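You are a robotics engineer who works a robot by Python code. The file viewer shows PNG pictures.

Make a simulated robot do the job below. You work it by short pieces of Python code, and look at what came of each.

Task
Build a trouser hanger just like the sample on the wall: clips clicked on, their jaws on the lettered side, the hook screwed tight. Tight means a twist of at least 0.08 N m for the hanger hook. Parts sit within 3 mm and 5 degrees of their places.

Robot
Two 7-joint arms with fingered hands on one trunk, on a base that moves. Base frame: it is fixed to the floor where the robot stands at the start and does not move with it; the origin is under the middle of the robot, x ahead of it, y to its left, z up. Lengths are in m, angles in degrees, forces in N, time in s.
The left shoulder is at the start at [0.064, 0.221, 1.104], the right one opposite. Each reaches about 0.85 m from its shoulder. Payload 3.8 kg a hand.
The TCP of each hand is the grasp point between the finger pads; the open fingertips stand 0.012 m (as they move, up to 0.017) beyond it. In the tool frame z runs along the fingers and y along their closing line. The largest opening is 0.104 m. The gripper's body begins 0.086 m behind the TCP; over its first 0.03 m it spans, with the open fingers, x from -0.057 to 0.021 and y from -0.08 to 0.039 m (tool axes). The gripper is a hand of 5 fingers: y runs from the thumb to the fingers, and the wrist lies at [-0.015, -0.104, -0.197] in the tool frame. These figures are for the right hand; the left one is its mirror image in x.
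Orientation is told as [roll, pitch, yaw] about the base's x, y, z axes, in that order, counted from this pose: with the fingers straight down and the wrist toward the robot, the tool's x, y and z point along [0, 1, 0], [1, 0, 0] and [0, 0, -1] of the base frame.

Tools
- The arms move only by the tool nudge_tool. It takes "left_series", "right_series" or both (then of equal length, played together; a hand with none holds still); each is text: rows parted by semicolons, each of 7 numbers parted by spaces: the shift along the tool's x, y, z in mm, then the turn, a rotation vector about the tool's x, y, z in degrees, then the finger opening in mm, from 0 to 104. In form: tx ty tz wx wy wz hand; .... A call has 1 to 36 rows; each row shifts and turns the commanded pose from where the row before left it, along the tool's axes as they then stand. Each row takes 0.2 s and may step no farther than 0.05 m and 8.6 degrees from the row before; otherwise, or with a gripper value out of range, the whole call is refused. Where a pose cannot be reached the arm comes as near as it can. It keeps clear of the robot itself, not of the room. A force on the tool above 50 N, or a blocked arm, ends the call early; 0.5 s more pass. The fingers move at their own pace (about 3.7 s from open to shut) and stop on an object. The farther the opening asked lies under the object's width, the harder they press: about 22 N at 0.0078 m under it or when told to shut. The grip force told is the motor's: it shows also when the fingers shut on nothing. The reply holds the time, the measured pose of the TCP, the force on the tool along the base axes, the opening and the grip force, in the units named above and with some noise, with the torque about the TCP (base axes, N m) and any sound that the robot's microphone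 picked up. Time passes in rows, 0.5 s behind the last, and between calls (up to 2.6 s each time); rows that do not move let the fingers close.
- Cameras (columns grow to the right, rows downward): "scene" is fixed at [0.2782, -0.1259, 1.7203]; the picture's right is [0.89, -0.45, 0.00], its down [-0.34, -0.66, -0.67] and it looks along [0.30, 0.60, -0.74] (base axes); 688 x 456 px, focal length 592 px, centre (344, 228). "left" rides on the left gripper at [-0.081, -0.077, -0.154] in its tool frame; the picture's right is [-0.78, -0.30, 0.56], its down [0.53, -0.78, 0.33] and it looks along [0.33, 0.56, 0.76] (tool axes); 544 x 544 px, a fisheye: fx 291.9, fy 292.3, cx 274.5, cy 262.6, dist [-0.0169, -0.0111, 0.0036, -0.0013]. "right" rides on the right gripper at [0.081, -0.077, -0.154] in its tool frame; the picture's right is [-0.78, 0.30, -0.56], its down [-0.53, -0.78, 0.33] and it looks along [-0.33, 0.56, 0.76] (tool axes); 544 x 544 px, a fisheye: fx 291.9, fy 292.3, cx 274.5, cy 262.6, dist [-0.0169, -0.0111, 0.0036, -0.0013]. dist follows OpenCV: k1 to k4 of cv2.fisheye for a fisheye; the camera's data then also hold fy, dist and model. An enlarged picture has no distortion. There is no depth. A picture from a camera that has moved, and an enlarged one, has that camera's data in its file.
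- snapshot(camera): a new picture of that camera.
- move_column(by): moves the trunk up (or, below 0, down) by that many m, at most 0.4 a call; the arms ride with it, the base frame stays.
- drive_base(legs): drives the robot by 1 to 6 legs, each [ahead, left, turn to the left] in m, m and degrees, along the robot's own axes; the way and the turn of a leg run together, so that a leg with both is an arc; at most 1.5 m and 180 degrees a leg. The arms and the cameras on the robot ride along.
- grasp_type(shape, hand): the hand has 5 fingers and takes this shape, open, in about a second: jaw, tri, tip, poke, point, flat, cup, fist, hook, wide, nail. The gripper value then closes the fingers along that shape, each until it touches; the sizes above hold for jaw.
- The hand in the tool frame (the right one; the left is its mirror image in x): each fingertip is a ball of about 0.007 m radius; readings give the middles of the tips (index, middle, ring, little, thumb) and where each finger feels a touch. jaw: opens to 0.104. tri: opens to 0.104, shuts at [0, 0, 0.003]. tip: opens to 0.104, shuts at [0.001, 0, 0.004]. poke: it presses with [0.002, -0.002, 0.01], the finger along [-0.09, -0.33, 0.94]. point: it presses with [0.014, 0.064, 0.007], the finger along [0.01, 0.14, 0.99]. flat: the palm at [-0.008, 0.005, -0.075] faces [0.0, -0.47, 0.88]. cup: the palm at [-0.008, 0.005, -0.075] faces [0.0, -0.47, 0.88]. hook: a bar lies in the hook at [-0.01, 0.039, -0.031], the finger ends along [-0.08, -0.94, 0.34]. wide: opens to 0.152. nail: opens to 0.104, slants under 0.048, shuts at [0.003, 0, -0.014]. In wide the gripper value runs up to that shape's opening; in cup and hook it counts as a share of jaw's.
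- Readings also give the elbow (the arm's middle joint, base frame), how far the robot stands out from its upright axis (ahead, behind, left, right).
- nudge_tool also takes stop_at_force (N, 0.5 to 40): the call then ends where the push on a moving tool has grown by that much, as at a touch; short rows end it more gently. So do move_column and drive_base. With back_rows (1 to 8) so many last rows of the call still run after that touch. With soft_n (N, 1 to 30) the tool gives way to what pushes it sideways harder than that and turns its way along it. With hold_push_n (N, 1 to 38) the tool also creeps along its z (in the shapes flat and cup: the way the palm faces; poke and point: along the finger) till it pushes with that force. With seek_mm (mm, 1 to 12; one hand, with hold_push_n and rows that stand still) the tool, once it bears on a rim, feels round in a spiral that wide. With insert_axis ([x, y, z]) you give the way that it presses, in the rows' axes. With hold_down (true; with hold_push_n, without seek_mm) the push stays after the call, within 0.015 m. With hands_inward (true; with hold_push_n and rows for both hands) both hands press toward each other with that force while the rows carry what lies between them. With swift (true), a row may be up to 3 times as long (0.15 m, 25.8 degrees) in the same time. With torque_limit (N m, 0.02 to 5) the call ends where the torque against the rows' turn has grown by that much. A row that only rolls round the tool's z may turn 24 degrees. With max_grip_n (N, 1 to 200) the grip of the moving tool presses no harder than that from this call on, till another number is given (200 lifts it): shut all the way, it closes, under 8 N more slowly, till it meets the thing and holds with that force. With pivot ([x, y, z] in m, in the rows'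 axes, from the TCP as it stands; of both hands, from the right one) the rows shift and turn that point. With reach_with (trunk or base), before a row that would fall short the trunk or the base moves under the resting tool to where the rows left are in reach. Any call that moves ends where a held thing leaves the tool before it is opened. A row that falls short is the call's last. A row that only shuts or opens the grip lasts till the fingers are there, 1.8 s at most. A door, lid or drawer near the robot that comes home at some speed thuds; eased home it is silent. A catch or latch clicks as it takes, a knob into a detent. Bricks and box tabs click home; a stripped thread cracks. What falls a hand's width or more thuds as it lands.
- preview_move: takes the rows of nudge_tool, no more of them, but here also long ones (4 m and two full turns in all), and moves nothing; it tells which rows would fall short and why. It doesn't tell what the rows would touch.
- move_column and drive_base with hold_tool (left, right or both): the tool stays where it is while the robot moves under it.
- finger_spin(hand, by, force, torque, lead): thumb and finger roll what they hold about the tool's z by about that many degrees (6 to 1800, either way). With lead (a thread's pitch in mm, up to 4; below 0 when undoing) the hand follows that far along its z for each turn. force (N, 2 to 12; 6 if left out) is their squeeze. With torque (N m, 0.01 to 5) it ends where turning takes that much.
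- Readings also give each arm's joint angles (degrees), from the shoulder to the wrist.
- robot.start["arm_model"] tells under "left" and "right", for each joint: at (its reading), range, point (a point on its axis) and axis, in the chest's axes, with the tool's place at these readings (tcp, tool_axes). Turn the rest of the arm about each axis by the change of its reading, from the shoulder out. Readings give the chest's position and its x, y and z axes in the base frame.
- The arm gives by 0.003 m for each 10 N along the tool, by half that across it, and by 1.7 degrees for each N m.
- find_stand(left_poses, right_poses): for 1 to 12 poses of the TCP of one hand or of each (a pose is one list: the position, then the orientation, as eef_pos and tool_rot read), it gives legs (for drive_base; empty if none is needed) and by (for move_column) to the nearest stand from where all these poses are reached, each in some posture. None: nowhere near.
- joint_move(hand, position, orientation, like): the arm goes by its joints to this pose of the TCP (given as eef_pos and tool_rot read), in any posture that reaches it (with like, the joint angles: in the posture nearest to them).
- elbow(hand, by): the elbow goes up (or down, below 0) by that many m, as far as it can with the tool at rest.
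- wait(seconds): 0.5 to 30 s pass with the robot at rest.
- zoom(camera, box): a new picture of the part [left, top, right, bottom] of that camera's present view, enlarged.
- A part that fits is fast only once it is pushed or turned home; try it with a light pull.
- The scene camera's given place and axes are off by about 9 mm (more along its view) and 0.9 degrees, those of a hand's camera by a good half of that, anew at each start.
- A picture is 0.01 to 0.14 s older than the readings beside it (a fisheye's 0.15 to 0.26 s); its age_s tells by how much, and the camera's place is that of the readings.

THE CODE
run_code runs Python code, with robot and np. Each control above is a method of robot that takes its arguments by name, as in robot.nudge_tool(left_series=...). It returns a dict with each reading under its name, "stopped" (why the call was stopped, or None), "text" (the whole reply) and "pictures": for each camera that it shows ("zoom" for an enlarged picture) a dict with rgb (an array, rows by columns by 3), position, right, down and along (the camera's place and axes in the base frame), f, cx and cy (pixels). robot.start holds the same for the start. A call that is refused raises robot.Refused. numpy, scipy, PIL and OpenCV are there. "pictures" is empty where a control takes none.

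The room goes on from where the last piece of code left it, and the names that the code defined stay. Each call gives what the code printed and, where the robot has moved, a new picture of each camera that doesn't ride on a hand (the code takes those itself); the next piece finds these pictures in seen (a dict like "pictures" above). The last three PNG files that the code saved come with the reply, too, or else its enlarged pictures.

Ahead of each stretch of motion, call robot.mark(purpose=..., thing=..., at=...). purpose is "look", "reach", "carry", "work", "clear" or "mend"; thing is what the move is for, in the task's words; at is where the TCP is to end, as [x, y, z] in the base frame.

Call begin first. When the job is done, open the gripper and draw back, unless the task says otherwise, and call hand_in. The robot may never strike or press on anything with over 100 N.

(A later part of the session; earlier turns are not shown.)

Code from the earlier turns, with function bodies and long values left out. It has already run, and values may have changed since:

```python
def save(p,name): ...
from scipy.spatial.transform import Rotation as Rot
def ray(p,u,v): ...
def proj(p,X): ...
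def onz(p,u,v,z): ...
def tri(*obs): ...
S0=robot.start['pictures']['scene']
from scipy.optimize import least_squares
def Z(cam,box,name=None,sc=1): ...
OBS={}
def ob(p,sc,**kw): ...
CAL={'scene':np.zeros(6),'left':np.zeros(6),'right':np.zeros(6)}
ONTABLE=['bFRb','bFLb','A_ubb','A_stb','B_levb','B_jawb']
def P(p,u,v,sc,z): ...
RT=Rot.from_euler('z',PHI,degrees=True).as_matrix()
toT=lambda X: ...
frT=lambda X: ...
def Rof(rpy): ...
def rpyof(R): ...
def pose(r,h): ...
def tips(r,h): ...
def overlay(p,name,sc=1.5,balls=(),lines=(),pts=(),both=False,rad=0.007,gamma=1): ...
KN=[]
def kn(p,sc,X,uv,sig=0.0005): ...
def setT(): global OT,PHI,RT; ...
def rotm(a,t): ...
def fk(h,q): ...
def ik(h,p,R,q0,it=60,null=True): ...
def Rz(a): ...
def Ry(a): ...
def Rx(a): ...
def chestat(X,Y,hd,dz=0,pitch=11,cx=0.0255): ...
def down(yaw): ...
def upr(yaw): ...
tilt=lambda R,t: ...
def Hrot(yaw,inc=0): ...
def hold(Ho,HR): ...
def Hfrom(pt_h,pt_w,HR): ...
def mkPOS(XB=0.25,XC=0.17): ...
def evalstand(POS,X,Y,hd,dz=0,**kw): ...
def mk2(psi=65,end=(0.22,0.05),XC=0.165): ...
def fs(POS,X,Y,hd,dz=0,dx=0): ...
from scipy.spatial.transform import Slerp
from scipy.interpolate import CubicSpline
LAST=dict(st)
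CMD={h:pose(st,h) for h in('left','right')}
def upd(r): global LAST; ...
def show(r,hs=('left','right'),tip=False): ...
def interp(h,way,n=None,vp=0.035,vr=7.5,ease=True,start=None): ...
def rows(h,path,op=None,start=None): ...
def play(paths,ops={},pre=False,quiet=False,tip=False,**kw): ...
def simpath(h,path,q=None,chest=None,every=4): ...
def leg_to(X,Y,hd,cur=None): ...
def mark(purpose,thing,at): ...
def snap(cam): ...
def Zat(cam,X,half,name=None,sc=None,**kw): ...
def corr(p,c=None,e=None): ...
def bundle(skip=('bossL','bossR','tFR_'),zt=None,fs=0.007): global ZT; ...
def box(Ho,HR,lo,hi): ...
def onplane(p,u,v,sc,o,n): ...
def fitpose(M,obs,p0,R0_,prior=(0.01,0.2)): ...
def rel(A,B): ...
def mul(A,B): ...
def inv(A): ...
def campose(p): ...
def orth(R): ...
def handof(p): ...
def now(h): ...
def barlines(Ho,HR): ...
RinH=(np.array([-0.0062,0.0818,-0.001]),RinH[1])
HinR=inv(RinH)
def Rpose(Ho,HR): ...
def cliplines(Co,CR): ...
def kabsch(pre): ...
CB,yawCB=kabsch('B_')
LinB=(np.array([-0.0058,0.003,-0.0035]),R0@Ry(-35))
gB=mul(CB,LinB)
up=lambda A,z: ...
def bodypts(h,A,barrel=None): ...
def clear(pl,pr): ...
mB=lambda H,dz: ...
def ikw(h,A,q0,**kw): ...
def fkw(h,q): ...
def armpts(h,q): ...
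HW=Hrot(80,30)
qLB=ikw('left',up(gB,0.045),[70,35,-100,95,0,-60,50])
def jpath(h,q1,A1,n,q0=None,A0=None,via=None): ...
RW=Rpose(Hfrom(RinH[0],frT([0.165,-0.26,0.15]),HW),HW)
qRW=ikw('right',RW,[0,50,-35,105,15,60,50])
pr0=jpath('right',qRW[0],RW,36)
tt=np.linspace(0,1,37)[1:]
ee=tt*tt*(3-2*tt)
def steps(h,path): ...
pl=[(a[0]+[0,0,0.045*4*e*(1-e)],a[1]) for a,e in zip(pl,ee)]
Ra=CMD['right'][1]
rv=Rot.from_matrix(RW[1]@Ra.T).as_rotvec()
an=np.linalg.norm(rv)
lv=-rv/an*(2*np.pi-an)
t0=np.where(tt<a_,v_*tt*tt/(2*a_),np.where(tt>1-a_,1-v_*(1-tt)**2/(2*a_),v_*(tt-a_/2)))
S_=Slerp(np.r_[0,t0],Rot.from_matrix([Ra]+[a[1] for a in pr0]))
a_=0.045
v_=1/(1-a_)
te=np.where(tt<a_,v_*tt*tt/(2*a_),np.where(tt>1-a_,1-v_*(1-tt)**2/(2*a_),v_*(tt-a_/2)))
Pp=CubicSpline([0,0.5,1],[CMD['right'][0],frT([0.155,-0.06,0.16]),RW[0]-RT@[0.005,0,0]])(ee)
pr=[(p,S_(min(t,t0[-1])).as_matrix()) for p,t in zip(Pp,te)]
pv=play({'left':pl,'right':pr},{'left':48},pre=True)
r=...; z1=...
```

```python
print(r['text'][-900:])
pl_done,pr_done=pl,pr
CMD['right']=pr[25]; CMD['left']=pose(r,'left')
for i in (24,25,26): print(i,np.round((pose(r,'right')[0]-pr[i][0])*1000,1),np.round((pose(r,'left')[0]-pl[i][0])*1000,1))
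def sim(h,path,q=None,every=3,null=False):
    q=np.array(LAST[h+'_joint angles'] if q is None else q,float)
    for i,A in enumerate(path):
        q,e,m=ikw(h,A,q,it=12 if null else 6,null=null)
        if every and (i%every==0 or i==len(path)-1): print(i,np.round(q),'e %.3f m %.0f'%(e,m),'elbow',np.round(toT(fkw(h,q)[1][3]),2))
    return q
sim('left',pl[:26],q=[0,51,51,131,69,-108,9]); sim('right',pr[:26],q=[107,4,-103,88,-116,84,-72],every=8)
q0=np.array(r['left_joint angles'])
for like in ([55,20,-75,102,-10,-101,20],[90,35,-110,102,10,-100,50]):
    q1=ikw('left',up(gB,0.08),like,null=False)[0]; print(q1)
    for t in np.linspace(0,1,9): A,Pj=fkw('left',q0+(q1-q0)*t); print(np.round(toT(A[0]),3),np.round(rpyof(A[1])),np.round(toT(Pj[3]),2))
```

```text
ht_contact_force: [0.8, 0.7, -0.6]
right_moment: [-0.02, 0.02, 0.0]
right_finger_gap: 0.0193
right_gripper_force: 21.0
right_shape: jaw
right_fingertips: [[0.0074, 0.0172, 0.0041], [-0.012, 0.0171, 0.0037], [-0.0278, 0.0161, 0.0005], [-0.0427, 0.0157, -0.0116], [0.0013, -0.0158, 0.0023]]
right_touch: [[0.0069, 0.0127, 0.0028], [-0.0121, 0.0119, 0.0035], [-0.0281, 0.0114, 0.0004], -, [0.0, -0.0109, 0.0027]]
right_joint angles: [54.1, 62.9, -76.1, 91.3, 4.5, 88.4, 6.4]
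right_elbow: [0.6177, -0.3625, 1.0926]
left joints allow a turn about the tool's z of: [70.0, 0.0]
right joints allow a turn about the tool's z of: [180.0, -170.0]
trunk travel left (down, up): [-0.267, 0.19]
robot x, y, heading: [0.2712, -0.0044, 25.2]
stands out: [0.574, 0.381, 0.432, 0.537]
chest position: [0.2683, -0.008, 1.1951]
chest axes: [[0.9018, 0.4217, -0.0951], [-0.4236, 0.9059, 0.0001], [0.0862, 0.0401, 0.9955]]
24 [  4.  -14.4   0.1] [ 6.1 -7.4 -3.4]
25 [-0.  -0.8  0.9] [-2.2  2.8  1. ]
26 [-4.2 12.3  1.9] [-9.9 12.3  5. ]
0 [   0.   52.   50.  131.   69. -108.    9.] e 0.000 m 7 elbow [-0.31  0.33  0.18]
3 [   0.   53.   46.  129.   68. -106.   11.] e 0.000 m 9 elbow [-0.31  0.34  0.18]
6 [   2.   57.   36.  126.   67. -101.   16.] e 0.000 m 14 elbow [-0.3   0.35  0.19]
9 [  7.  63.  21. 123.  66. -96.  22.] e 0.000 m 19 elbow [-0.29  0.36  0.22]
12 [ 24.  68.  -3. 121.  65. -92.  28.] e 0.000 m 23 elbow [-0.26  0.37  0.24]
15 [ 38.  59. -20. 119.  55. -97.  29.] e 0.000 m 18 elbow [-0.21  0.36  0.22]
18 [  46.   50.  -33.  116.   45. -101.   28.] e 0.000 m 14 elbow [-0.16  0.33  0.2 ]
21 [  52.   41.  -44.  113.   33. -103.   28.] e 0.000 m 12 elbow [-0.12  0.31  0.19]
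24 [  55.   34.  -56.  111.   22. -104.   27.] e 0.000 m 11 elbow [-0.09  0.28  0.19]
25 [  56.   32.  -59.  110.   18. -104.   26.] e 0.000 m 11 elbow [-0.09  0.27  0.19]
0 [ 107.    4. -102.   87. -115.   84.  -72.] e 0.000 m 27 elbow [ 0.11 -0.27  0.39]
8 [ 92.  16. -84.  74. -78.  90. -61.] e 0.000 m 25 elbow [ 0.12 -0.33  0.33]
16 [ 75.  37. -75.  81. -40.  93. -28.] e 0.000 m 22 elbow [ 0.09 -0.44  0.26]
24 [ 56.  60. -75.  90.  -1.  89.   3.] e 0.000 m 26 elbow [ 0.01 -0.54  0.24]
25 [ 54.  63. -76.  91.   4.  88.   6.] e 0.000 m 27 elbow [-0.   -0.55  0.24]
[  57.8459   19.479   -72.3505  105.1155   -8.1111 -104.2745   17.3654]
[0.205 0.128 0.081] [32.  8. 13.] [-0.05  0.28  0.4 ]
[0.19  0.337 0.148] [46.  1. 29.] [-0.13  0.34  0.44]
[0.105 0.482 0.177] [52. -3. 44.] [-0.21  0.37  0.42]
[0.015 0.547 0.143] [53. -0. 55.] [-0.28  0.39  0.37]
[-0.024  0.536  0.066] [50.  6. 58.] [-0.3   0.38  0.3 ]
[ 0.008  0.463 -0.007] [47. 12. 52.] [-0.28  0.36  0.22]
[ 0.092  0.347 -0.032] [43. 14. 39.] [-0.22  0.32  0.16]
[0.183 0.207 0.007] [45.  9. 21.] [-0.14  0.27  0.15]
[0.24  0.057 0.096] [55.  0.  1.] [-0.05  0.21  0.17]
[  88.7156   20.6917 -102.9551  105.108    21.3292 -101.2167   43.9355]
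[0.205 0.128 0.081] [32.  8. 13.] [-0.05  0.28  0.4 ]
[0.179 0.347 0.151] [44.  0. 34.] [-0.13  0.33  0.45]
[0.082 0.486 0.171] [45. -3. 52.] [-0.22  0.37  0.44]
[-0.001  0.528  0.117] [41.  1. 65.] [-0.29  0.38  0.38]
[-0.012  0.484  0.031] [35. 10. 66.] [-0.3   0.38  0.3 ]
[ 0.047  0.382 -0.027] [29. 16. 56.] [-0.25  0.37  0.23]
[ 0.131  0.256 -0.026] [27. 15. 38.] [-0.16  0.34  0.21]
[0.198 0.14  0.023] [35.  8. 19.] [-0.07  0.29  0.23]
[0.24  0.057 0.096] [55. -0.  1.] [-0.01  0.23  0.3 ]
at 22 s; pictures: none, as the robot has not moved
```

```python
A0=CMD['left']; tgt=up(gB,0.10)
res=[]
for like in ([55,20,-75,102,-10,-101,20],[90,35,-110,102,10,-100,50],[110,25,-125,102,40,-90,70]):
  q1=ikw('left',tgt,like,null=False)[0]
  for x,y,z in [(0.15,0.25,0.16),(0.15,0.33,0.16),(0.12,0.38,0.16),(0.12,0.38,0.22),(0.15,0.45,0.18),(0.08,0.32,0.2),(0.1,0.44,0.22)]:
    for Rr in (A0[1],):
        P1=(frT([x,y,z]),Rr); qa=sim('left',interp('left',[P1]),every=0,null=True)
        F=np.array([toT(fkw('left',qa+(q1-qa)*t)[0][0]) for t in np.linspace(0,1,21)]); d=F[-1]-F[0]; d/=np.linalg.norm(d)
        dev=np.linalg.norm((F-F[0])-np.outer(np.clip((F-F[0])@d,0,None),d),axis=1).max()
        print(np.round(q1[:3]),(x,y,z),np.round(qa),'minz %.3f dev %.3f maxX %.2f maxY %.2f'%(F[:,2].min(),dev,F[:,0].max(),F[:,1].max()))
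```

```text
[ 59.  19. -71.] (0.15, 0.25, 0.16) [-34. 127.  35. 124.  64. -67.  47.] minz 0.007 dev 0.238 maxX 0.24 maxY 0.46
[ 59.  19. -71.] (0.15, 0.33, 0.16) [-27. 119.  25. 119.  63. -60.  34.] minz -0.004 dev 0.183 maxX 0.24 maxY 0.46
[ 59.  19. -71.] (0.12, 0.38, 0.16) [-13. 108.  13. 120.  61. -61.  23.] minz 0.004 dev 0.148 maxX 0.24 maxY 0.43
[ 59.  19. -71.] (0.12, 0.38, 0.22) [ -7. 107.  17. 118.  69. -67.  16.] minz 0.022 dev 0.174 maxX 0.24 maxY 0.44
[ 59.  19. -71.] (0.15, 0.45, 0.18) [-19. 111.  17. 104.  71. -54.  10.] minz -0.026 dev 0.204 maxX 0.24 maxY 0.51
[ 59.  19. -71.] (0.08, 0.32, 0.2) [  1. 103.  11. 133.  64. -75.  26.] minz 0.050 dev 0.130 maxX 0.24 maxY 0.37
[ 59.  19. -71.] (0.1, 0.44, 0.22) [ 14.  87.   5. 113.  61. -77.  -1.] minz 0.051 dev 0.126 maxX 0.24 maxY 0.44
[  90.   21. -101.] (0.15, 0.25, 0.16) [-34. 127.  35. 124.  64. -67.  47.] minz 0.011 dev 0.209 maxX 0.24 maxY 0.43
[  90.   21. -101.] (0.15, 0.33, 0.16) [-27. 119.  25. 119.  63. -60.  34.] minz 0.000 dev 0.161 maxX 0.24 maxY 0.43
[  90.   21. -101.] (0.12, 0.38, 0.16) [-13. 108.  13. 120.  61. -61.  23.] minz 0.010 dev 0.139 maxX 0.24 maxY 0.41
[  90.   21. -101.] (0.12, 0.38, 0.22) [ -7. 107.  17. 118.  69. -67.  16.] minz 0.033 dev 0.151 maxX 0.24 maxY 0.42
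[  90.   21. -101.] (0.15, 0.45, 0.18) [-19. 111.  17. 104.  71. -54.  10.] minz -0.017 dev 0.189 maxX 0.24 maxY 0.49
[  90.   21. -101.] (0.08, 0.32, 0.2) [  1. 103.  11. 133.  64. -75.  26.] minz 0.058 dev 0.106 maxX 0.24 maxY 0.34
[  90.   21. -101.] (0.1, 0.44, 0.22) [ 14.  87.   5. 113.  61. -77.  -1.] minz 0.068 dev 0.098 maxX 0.24 maxY 0.44
[ 112.   13. -122.] (0.15, 0.25, 0.16) [-34. 127.  35. 124.  64. -67.  47.] minz 0.017 dev 0.179 maxX 0.24 maxY 0.40
[ 112.   13. -122.] (0.15, 0.33, 0.16) [-27. 119.  25. 119.  63. -60.  34.] minz 0.007 dev 0.150 maxX 0.24 maxY 0.41
[ 112.   13. -122.] (0.12, 0.38, 0.16) [-13. 108.  13. 120.  61. -61.  23.] minz 0.017 dev 0.127 maxX 0.24 maxY 0.40
[ 112.   13. -122.] (0.12, 0.38, 0.22) [ -7. 107.  17. 118.  69. -67.  16.] minz 0.046 dev 0.129 maxX 0.24 maxY 0.40
[ 112.   13. -122.] (0.15, 0.45, 0.18) [-19. 111.  17. 104.  71. -54.  10.] minz -0.009 dev 0.172 maxX 0.24 maxY 0.48
[ 112.   13. -122.] (0.08, 0.32, 0.2) [  1. 103.  11. 133.  64. -75.  26.] minz 0.068 dev 0.085 maxX 0.24 maxY 0.33
[ 112.   13. -122.] (0.1, 0.44, 0.22) [ 14.  87.   5. 113.  61. -77.  -1.] minz 0.082 dev 0.076 maxX 0.24 maxY 0.44
at 22 s; pictures: none, as the robot has not moved
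```

```python
_play=play
def play(paths,ops={},pre=False,**kw):
    r=_play(paths,ops,pre,**kw)
    if not pre and any('out of reach' in k for k in r):
        for h in paths: CMD[h]=pose(r,h)
        r['stopped']=r['stopped'] or 'short'
    return r
P1=(frT([0.07,0.34,0.21]),A0[1])
pl=interp('left',[P1],n=13); pr=interp('right',pr_done[26:],n=13); print(steps('right',pr)); clear(pl,pr)
mark('mend','clip',P1[0])
r=play({'left':pl,'right':pr})
qa=np.array(r['left_joint angles']); q1=ikw('left',tgt,[95,35,-112,102,15,-100,55],null=False)[0]; print(q1)
for t in np.linspace(0,1,9): A,Pj=fkw('left',qa+(q1-qa)*t); print(np.round(toT(A[0]),3),np.round(rpyof(A[1])),np.round(toT(Pj[3]),2))
Hh=mul(now('right'),HinR); z2=Zat('right',Hh[0]+Hh[1]@[0,0.11,0],0.07,'b.png',lines=barlines(*Hh),gamma=0.7)
```

```text
(np.float64(0.011119220679856948), np.float64(7.130363591473985))
hands [111 136 170 201 230 257 283 309 335 361 387 406 412]
L-table [124 133 144 156 168 180 192 203 215 227 239 247 250]
R-table [109  94  75  59  46  37  32  30  32  37  46  55  58]
t 25.5 stopped: None
left T [ 70.2 341.7 210.9] rot [31.5, 8.5, 12.7] F [0.0, 0.2, -0.5] M [-0.04, -0.01, 0.0] gap 0.0477 g 0.0 q [-24.  88.  42. 132.  60. -85.  14.] err [-0.1  1.7  0.9] [-0.1  0.1 -0.2]
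right T [ 160.7 -261.6  148.4] rot [97.1, -65.3, -0.4] F [0.3, -1.4, -0.1] M [-0.01, 0.0, -0.03] gap 0.0199 g 22.1 q [ 38.  79. -82. 105.  48.  80.  43.] err [ 1.  -1.4 -1.6] [ 0.2  0.1 -0.1]
{'right_touch': [[0.0066, 0.0137, 0.003], [-0.011, 0.0117, 0.0031], [-0.0282, 0.01, 0.0008], None, [-0.0002, -0.0104, 0.0015]], "left joints allow a turn about the tool's z of": [180.0, -130.0], "right joints allow a turn about the tool's z of": [100.0, -270.0]}
[  94.4861   20.3396 -105.3483  106.4024   26.6996 -100.7708   45.7401]
[0.069 0.342 0.21 ] [31.  8. 13.] [-0.3   0.39  0.34]
[0.059 0.358 0.165] [24.  9. 21.] [-0.31  0.38  0.29]
[0.07  0.338 0.117] [17. 11. 24.] [-0.29  0.37  0.25]
[0.098 0.288 0.08 ] [12. 13. 23.] [-0.26  0.36  0.21]
[0.133 0.219 0.061] [10. 14. 19.] [-0.2   0.34  0.19]
[0.165 0.148 0.059] [13. 13. 14.] [-0.14  0.32  0.2 ]
[0.19  0.09  0.068] [22. 11.  9.] [-0.08  0.29  0.22]
[0.212 0.058 0.085] [37.  6.  5.] [-0.03  0.26  0.27]
[0.24  0.057 0.116] [55.  0.  1.] [-0.    0.23  0.33]
at 26 s; pictures: scene, b.png
```

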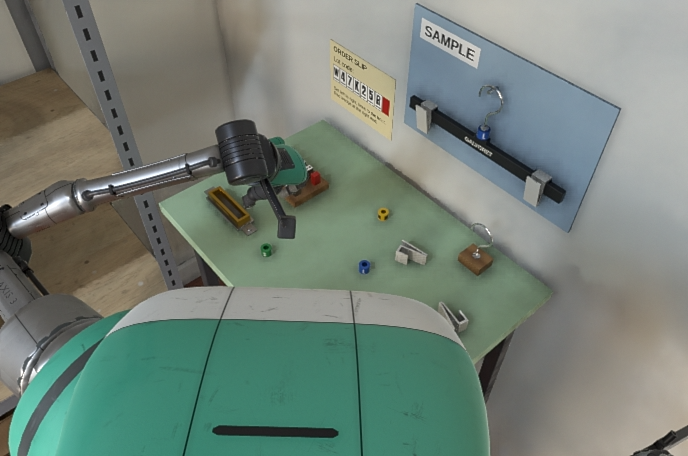

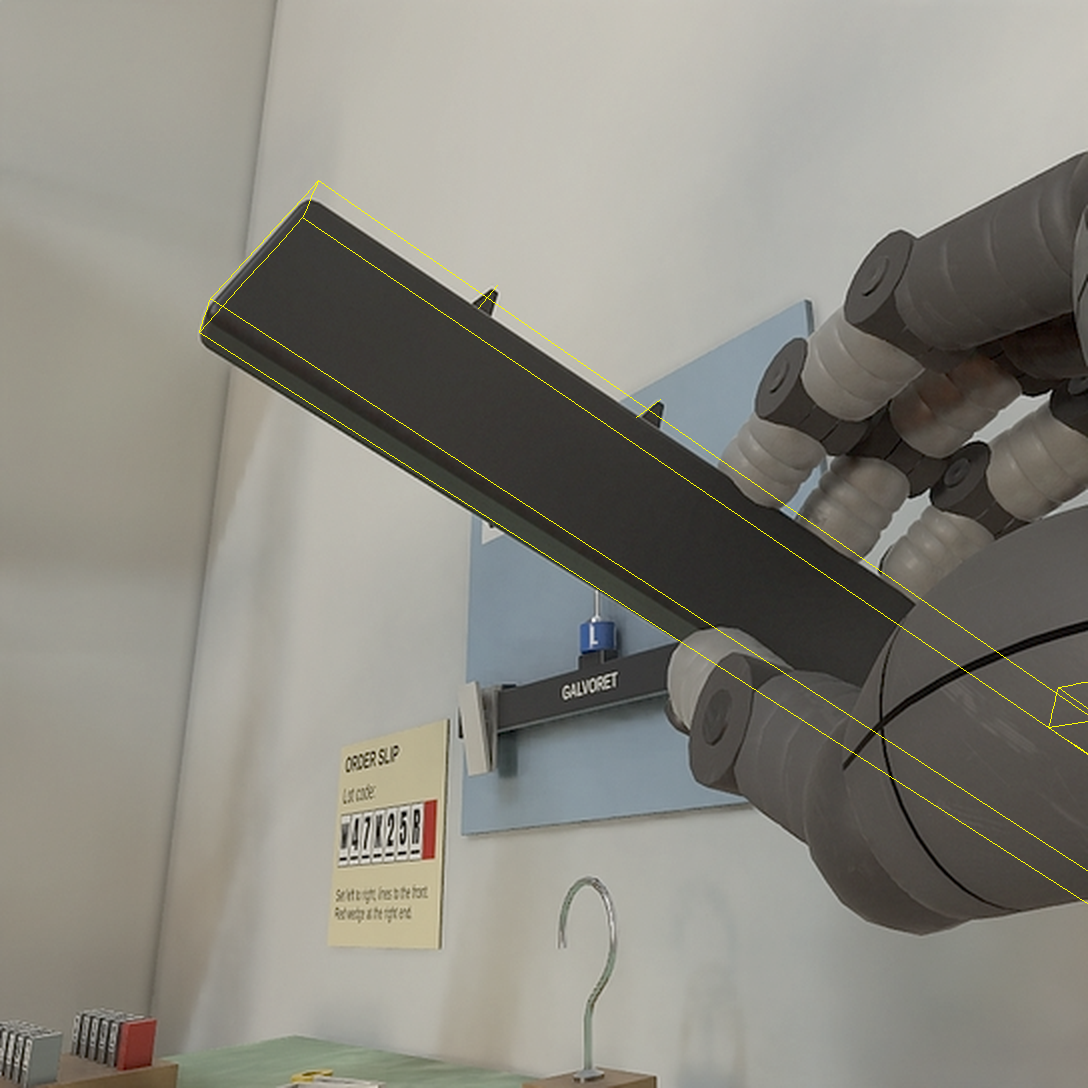

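```python
tgt=up(gB,0.08); q1=ikw('left',tgt,[90,20,-104,106,22,-101,44],null=False)[0]
F=[fkw('left',qa+(q1-qa)*t)[0] for t in np.linspace(0,1,21)]; print(np.round([toT(a[0])[2] for a in F],3)); clear(F,[CMD['right']])
mark('reach','clip',gB[0])
r=upd(robot.joint_move(hand='left',position=[float(x) for x in tgt[0]],orientation=[float(x) for x in rpyof(tgt[1])],like=[float(x) for x in q1]))
CMD['left']=tgt; show(r,tip=True)
z3=Zat('left',CB[0],0.06,'a.png',lines=cliplines(*CB))
z4=Zat('right',CB[0],0.08,'b.png',lines=cliplines(*CB),balls=tips(r,'left'))
```

```text
[0.21  0.192 0.173 0.153 0.132 0.112 0.094 0.078 0.065 0.055 0.048 0.044
 0.042 0.043 0.045 0.049 0.054 0.061 0.07  0.081 0.096]
hands [415 423 427 427 423 415 402 384 363 339 312 282 252 221 191 164 140 121
 110  95  76]
L-table [250 234 215 196 176 156 138 123 109  99  92  88  87  87  89  92  96 100
 104 110 117]
R-table [58 58 58 58 58 58 58 58 58 58 58 58 58 58 58 58 58 58 58 58 58]
t 29.8 stopped: None
left T [239.3  57.9  95. ] rot [55.2, -0.1, 1.4] F [0.0, 0.0, 0.0] M [0.0, 0.0, 0.01] gap 0.0477 g 0.1 q [  90.   21. -104.  106.   22. -101.   45.] err [-0.9  0.4 -0.9] [ 0.2 -0.1 -0. ]
  tips [[-6.2, 30.7, 3.4], [10.5, 31.3, 3.9], [27.4, 32.1, 0.0], [43.1, 34.5, -12.1], [0.0, -31.9, 2.2]]
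right T [ 161.  -261.9  148.4] rot [97.1, -65.4, -0.3] F [-1.0, 1.0, -1.3] M [-0.01, 0.03, 0.01] gap 0.0202 g 21.8 q [ 38.  79. -82. 105.  48.  80.  43.] err [ 1.4 -1.6 -1.6] [ 0.2  0.  -0. ]
  tips [[6.6, 17.4, 2.8], [-11.0, 17.4, 3.1], [-28.3, 15.9, 1.1], [-42.7, 15.7, -11.6], [0.2, -16.1, 2.0]]
{'right_touch': [[0.0059, 0.0129, 0.002], [-0.0119, 0.0119, 0.0032], [-0.027, 0.0111, 0.0006], None, [-0.0004, -0.0107, 0.0014]]}
at 30 s; pictures: scene, a.png, b.png
```

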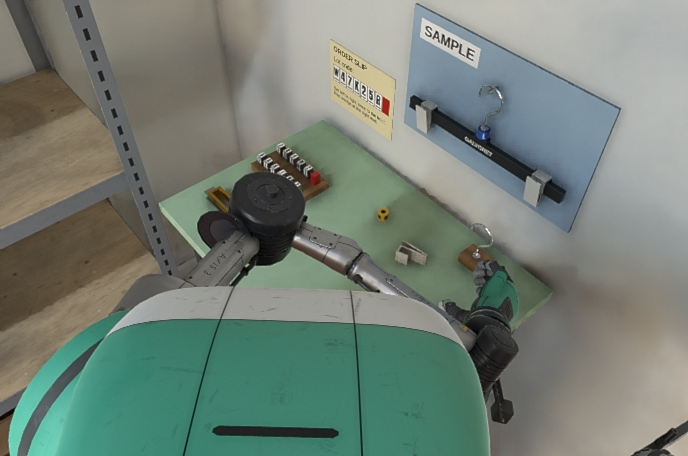

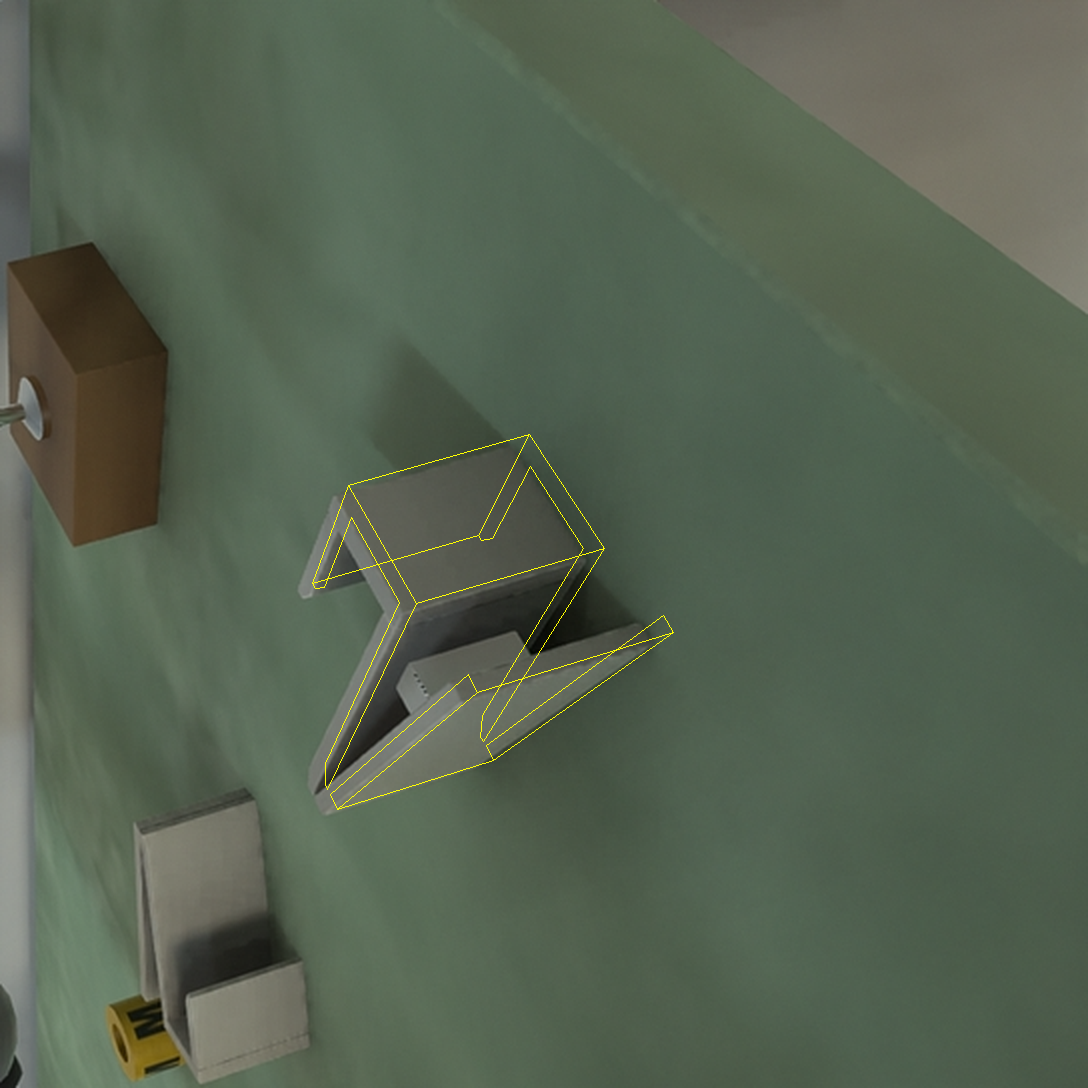

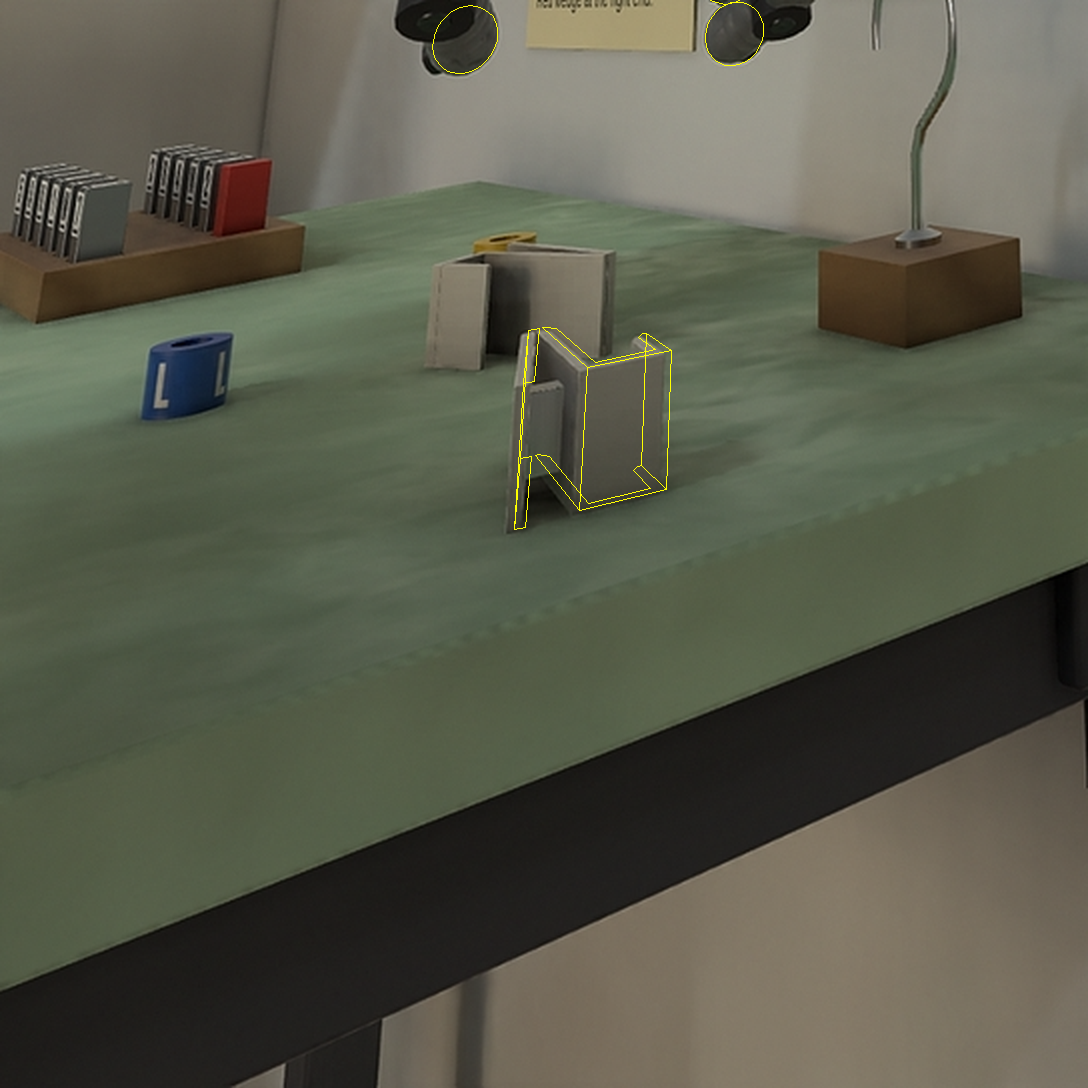

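```python
ob(z1,2,B_ub=(377,564),B_uf=(440,681),B_lev=(502,763),B_levb=(627,757),B_jaw=(205,921),B_jawb=(323,906),B_st=(266,681))
ob(z3,2,B_ub=(334,494),B_uf=(400,613),B_lev=(459,702),B_levb=(650,641),B_jaw=(323,816),B_st=(298,593),bFR=(77,375),bFRb=(168,350),bBR=(7,263),bFL=(74,547),bFLb=(157,524),disc=(31,408),A_ubb=(310,1045),A_ub=(198,1084),A_st=(190,994),A_stb=(302,959))
ob(z4,2,B_ub=(665,353),B_uf=(579,371),B_levb=(504,533),bFR=(906,263),bFRb=(906,348),bFL=(818,251),bFLb=(818,329),bBR=(1019,237),blue=(191,343),A_ubb=(423,368),A_stb=(483,369),htip=(876,49))
import inspect
def bundle(skip=('bossL','bossR'),zt=0.851,fs=0.005):
    keys=[k for k,o in OBS.items() if len(o)>1 and k not in skip]
    cams=['scene','left','right']
    sid=lambda p:(p['cam'],)+tuple(np.round(p['position'],4))
    shots=sorted({sid(p) for k in keys for p,u,v in OBS[k] if p['cam']!='scene'}); n0=21+6*len(shots)
    X0=np.array([tri(*[(corr(p),u,v) for p,u,v in OBS[k]])[0] for k in keys])
    by={}
    for i,k in enumerate(keys):
        for p,u,v in OBS[k]: by.setdefault(id(p),[p,[],[],[]]); b=by[id(p)]; b[1].append(i); b[2].append((u,v)); b[3].append(0.0008 if k.startswith(('bar','t')) else 0.0002)
    ont=[i for i,k in enumerate(keys) if k in ONTABLE]
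    def res(x):
        C={c:x[7*i:7*i+7] for i,c in enumerate(cams)}; E=dict(zip(shots,x[21:n0].reshape(-1,6))); X=x[n0:].reshape(-1,3); r=[]
        for p,ii,uv,sg in by.values():
            q=corr(p,C[p['cam']],E.get(sid(p))); c=(X[ii]-q['position'])@np.array([q['right'],q['down'],q['along']]).T
            d=c[:,:2]/c[:,2:]*q['f']+[q['cx'],q['cy']]-uv; r.append((d/np.hypot(0.6,np.array(sg)*p['f']/c[:,2])[:,None]).ravel())
        r.append((X[ont,2]-zt)/0.0008)
        for p,Pp,u,v,sig in KN:
            q=corr(p,C[p['cam']]); r.append((proj(q,Pp)-(u,v))/((sig if p['cam']!='scene' else 0.001)*p['f']/np.linalg.norm(Pp-p['position'])))
        for c in cams:
            s=(np.array([0.006,0.006,0.012]),0.009) if c=='scene' else (np.array([0.004,0.004,0.008]),0.006)
            r+=[C[c][:3]/s[0],C[c][3:6]/s[1],[C[c][6]/fs]]
        for e in E.values(): r+=[e[:3]/0.001,e[3:]/0.002]
        return np.concatenate(r)
    s=least_squares(res,np.concatenate([CAL[c] for c in cams]+[np.zeros(6*len(shots)),X0.ravel()]),loss='soft_l1',f_scale=2.5,x_scale=0.001,max_nfev=14)
    for i,c in enumerate(cams): CAL[c]=s.x[7*i:7*i+7]; print(c,CAL[c][:3]*1000,np.degrees(CAL[c][3:6]),CAL[c][6])
    print('cost',s.cost,'max',abs(s.fun).max())
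    for k,e in zip(shots,s.x[21:n0].reshape(-1,6)): print(k[0],np.round(k[1:],2),np.round(e[:3]*1000,1),np.round(np.degrees(e[3:]),2))
    return dict(zip(keys,s.x[n0:].reshape(-1,3)))
PT=bundle()
for k in ('blue','disc','htip','A_ubb','B_levb','tFR','tBR'): print(k,np.round(toT(PT[k])*1000,1))
CA,yawCA=kabsch('A_'); CB,yawCB=kabsch('B_'); print(toT(CA[0]),yawCA,toT(CB[0]),yawCB)
gB=mul(CB,LinB)
pl=interp('left',[gB],n=8); clear(pl,[CMD['right']])
r=play({'left':pl},{'left':46},tip=True)
print('tips in clip',np.round([rel(CB,(t,np.eye(3)))[0]*1000 for t in tips(r,'left')],1))
z3=Zat('left',CB[0],0.05,'a.png',lines=cliplines(*CB))
z4=Zat('right',CB[0],0.05,'b.png',lines=cliplines(*CB),balls=tips(r,'left'))
```

```text
scene [-0.7817 -3.6167 11.5712] [0.2824 0.3823 0.1794] 0.0029269130065608354
left [ 3.2841 -3.1915 -9.9558] [-0.2876  0.5553  0.2549] -0.0026265025196793275
right [ 3.2643 -8.5295  8.5585] [-0.2942  0.0965  0.1683] 0.0005772827987060077
cost 80.70807150976722 max 3.3787774535859154
left [0.13 0.52 1.25] [ 0.2  0.4 -0.1] [ 0.07  0.02 -0.  ]
left [0.26 0.34 1.25] [ 0.6  0.3 -0.1] [ 0.17 -0.06 -0.01]
left [0.63 0.19 1.03] [ 0.8 -0.2  0.9] [ 0.02 -0.06 -0.  ]
left [0.64 0.11 0.97] [-0.3 -1.  -0.4] [-0.31  0.13  0.05]
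right [0.36 0.51 1.06] [-0.1  0.5  0. ] [0.03 0.   0.  ]
right [0.39 0.5  1.07] [-0.6  0.3 -0.4] [-0.02  0.02  0.03]
right [0.41 0.44 1.33] [-1.2 -0.7  0. ] [-0.07  0.04 -0.08]
right [0.44 0.13 1.32] [-0.   0.3  0.1] [ 0.06  0.04 -0.01]
right [ 0.62 -0.2   0.96] [ 0.6  0.5 -0.4] [ 0.01 -0.   -0.02]
blue [206.  255.6  15.8]
disc [373.9 134.1  22.1]
htip [373.7 156.3  71.8]
A_ubb [265.6 235.   -0.1]
B_levb [220.8  51.6   0.4]
tFR [-0.3  0.  -1.3]
tBR [432.    0.1   0.1]
A_ 0.48
B_ 0.35
[0.2755 0.2347 0.0129] -159.83859761832144 [0.2445 0.0527 0.0129] -11.654058397897472
hands [75 71 69 67 66 66 67 68]
L-table [112 100  88  77  65  53  41  37]
R-table [58 58 58 58 58 58 58 58]
t 31.7 stopped: None
left T [238.7  56.7  16.9] rot [55.0, -0.2, 1.5] F [0.9, 0.8, 0.6] M [0.03, 0.0, 0.03] gap 0.0465 g 0.0 q [  82.   18. -109.   98.   16.  -97.   50.] err [-0.6 -0.7  1. ] [ 0.  -0.2  0.1]
  tips [[-5.9, 29.8, 4.4], [10.7, 30.2, 4.1], [27.3, 30.4, -0.1], [42.8, 33.1, -11.8], [-0.3, -31.2, 3.7]]
{'right_touch': [[0.0061, 0.0131, 0.0031], [-0.0106, 0.0118, 0.0029], [-0.0274, 0.0106, 0.001], None, [-0.0005, -0.0116, 0.0023]], "left joints allow a turn about the tool's z of": [140.0, -40.0]}
tips in clip [[ 23.4  -3.2  -3.1]
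 [ 23.7  10.6 -12.3]
 [ 23.8  26.6 -18.4]
 [ 26.5  46.  -17.7]
 [-37.6   1.6  -5.6]]
at 32 s; pictures: scene, a.png, b.png
```

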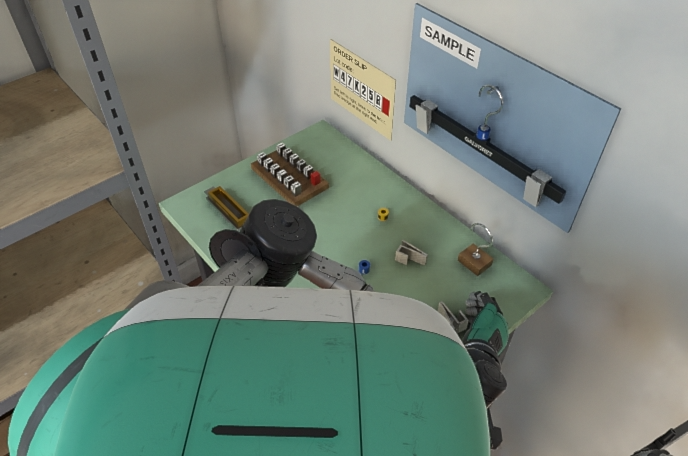

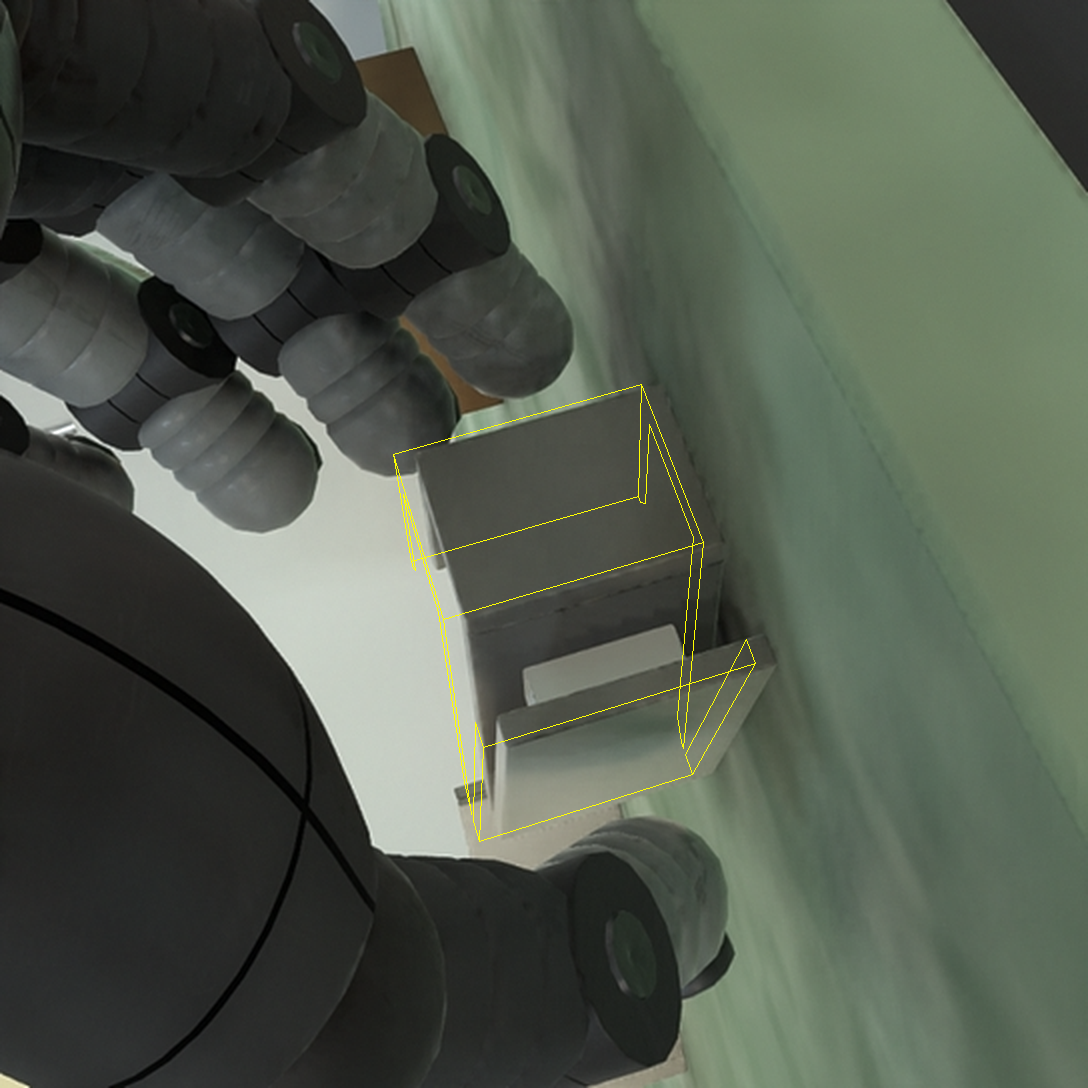

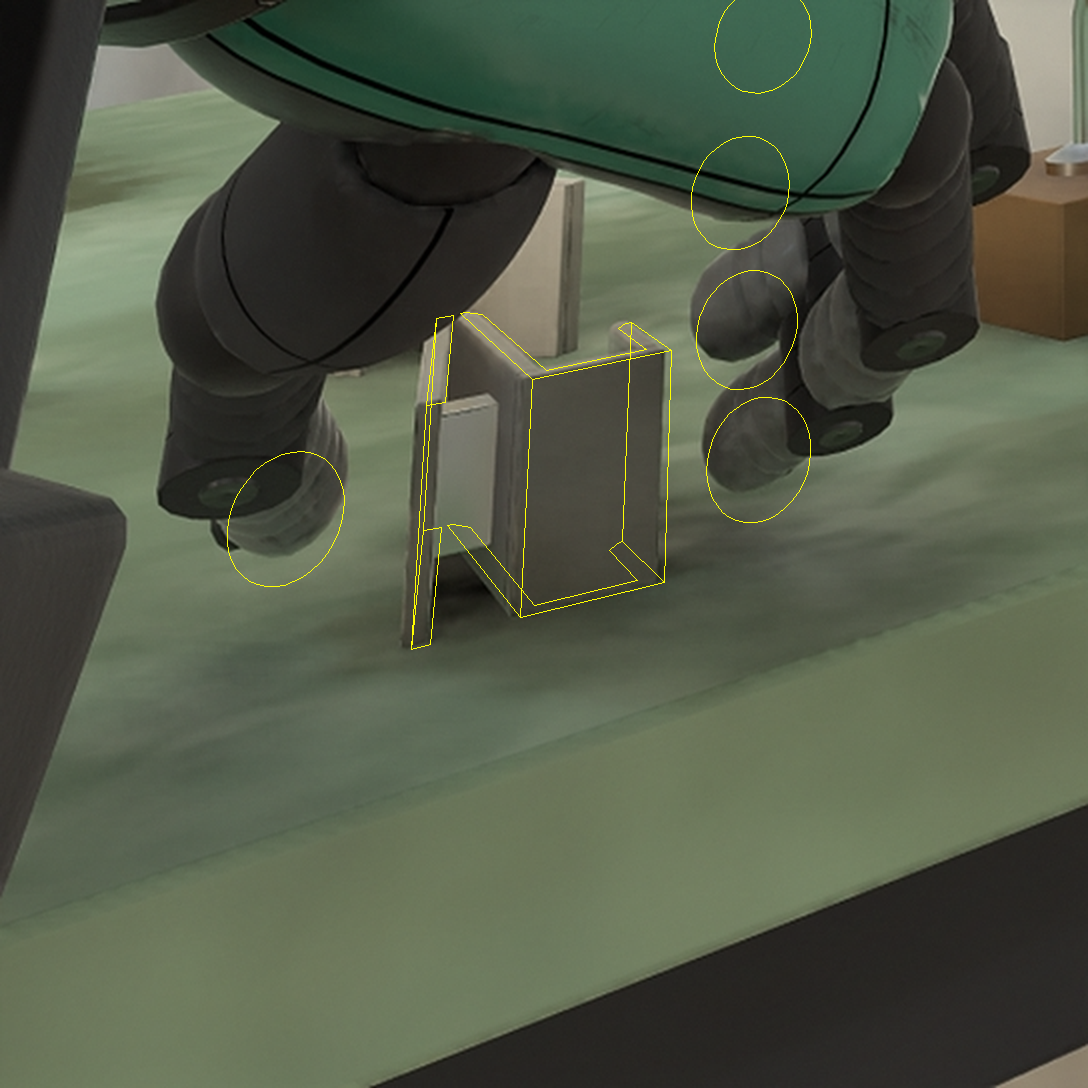

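```python
z5=Zat('left',CB[0],0.05,'a.png',lines=cliplines(*CB))
z6=Zat('right',CB[0],0.05,'b.png',lines=cliplines(*CB),balls=tips(r,'left'))
print(toT(handof(z3)[0])*1000,toT(handof(z5)[0])*1000,z5['age_s'])
print([np.round(toT(now('left')[0])*1000,1) for i in range(4)], robot.snapshot(camera='left')['text'])
```

```text
[238.8679  56.5392  16.7292] [238.8679  56.5392  16.7292] 0.179
[array([238.9,  56.5,  16.7]), array([238.9,  56.5,  16.7]), array([238.9,  56.5,  16.7]), array([238.9,  56.5,  16.7])] taken
at 32 s; pictures: a.png, b.png
```

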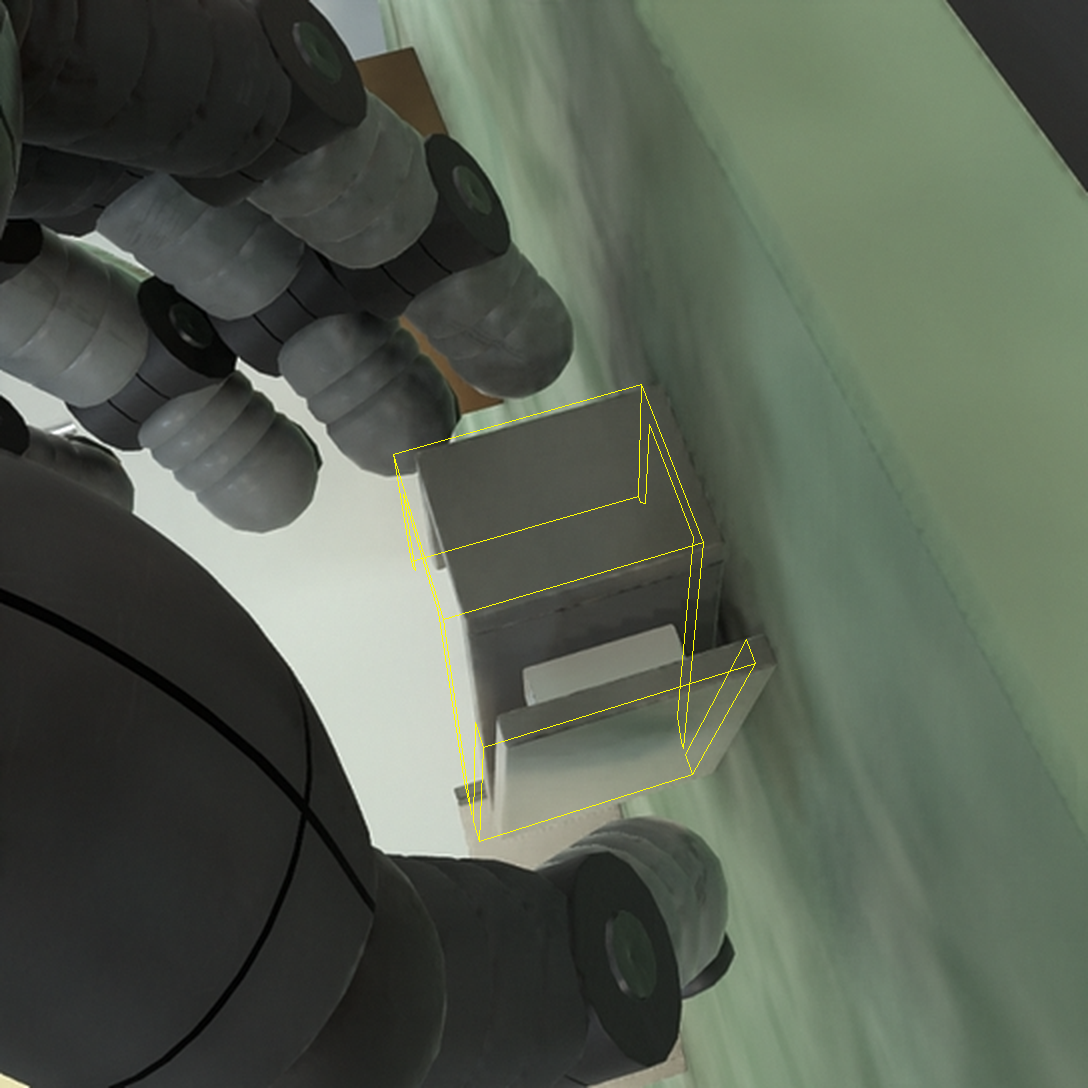

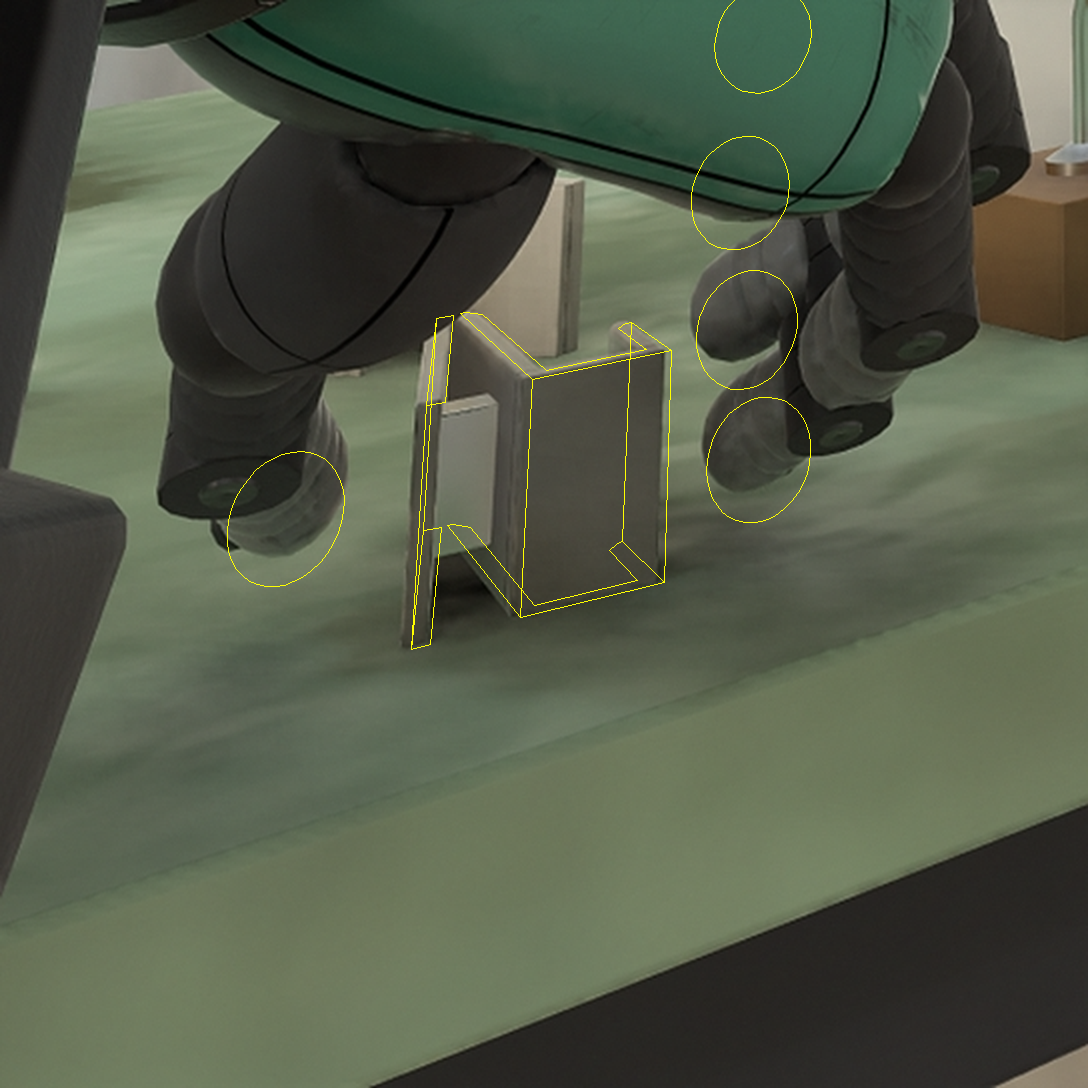

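```python
g2=(gB[0]+CB[1]@[0.0003,-0.0015,-0.0005],gB[1])
r=play({'left':[g2]*3},{'left':35},tip=True)
print('tips in clip',np.round([rel(CB,(t,np.eye(3)))[0]*1000 for t in tips(r,'left')],1))
z5=Zat('left',CB[0],0.05,'a.png',sc=1.5,lines=cliplines(*CB))
z6=Zat('right',CB[0],0.05,'b.png',sc=1.5,lines=cliplines(*CB),balls=tips(r,'left'))
```

```text
t 32.8 stopped: None
left T [238.8  57.6  14.4] rot [55.0, -0.2, 1.5] F [0.2, -0.4, 1.2] M [-0.01, 0.02, -0.01] gap 0.0351 g 0.0 q [  82.   18. -110.   98.   16.  -96.   50.] err [-1.  -0.3  0. ] [ 0.  -0.2  0.1]
  tips [[-6.2, 23.3, 4.0], [11.6, 23.3, 2.4], [26.2, 24.9, 0.0], [43.5, 27.1, -12.1], [0.0, -22.7, 1.7]]
{'left_mean force': [-0.09, 0.25, 0.27], 'right_mean force': [0.15, -0.06, -0.36], 'right_touch': [[0.0065, 0.0132, 0.0023], [-0.011, 0.0125, 0.0023], [-0.0266, 0.0107, 0.002], None, [-0.0001, -0.0114, 0.002]], "left joints allow a turn about the tool's z of": [140.0, -40.0]}
tips in clip [[ 16.8  -5.8  -3.5]
 [ 16.7   9.7 -12.4]
 [ 18.3  23.1 -18.8]
 [ 20.4  44.2 -18.8]
 [-29.2   0.5  -5.1]]
at 33 s; pictures: scene, a.png, b.png
```

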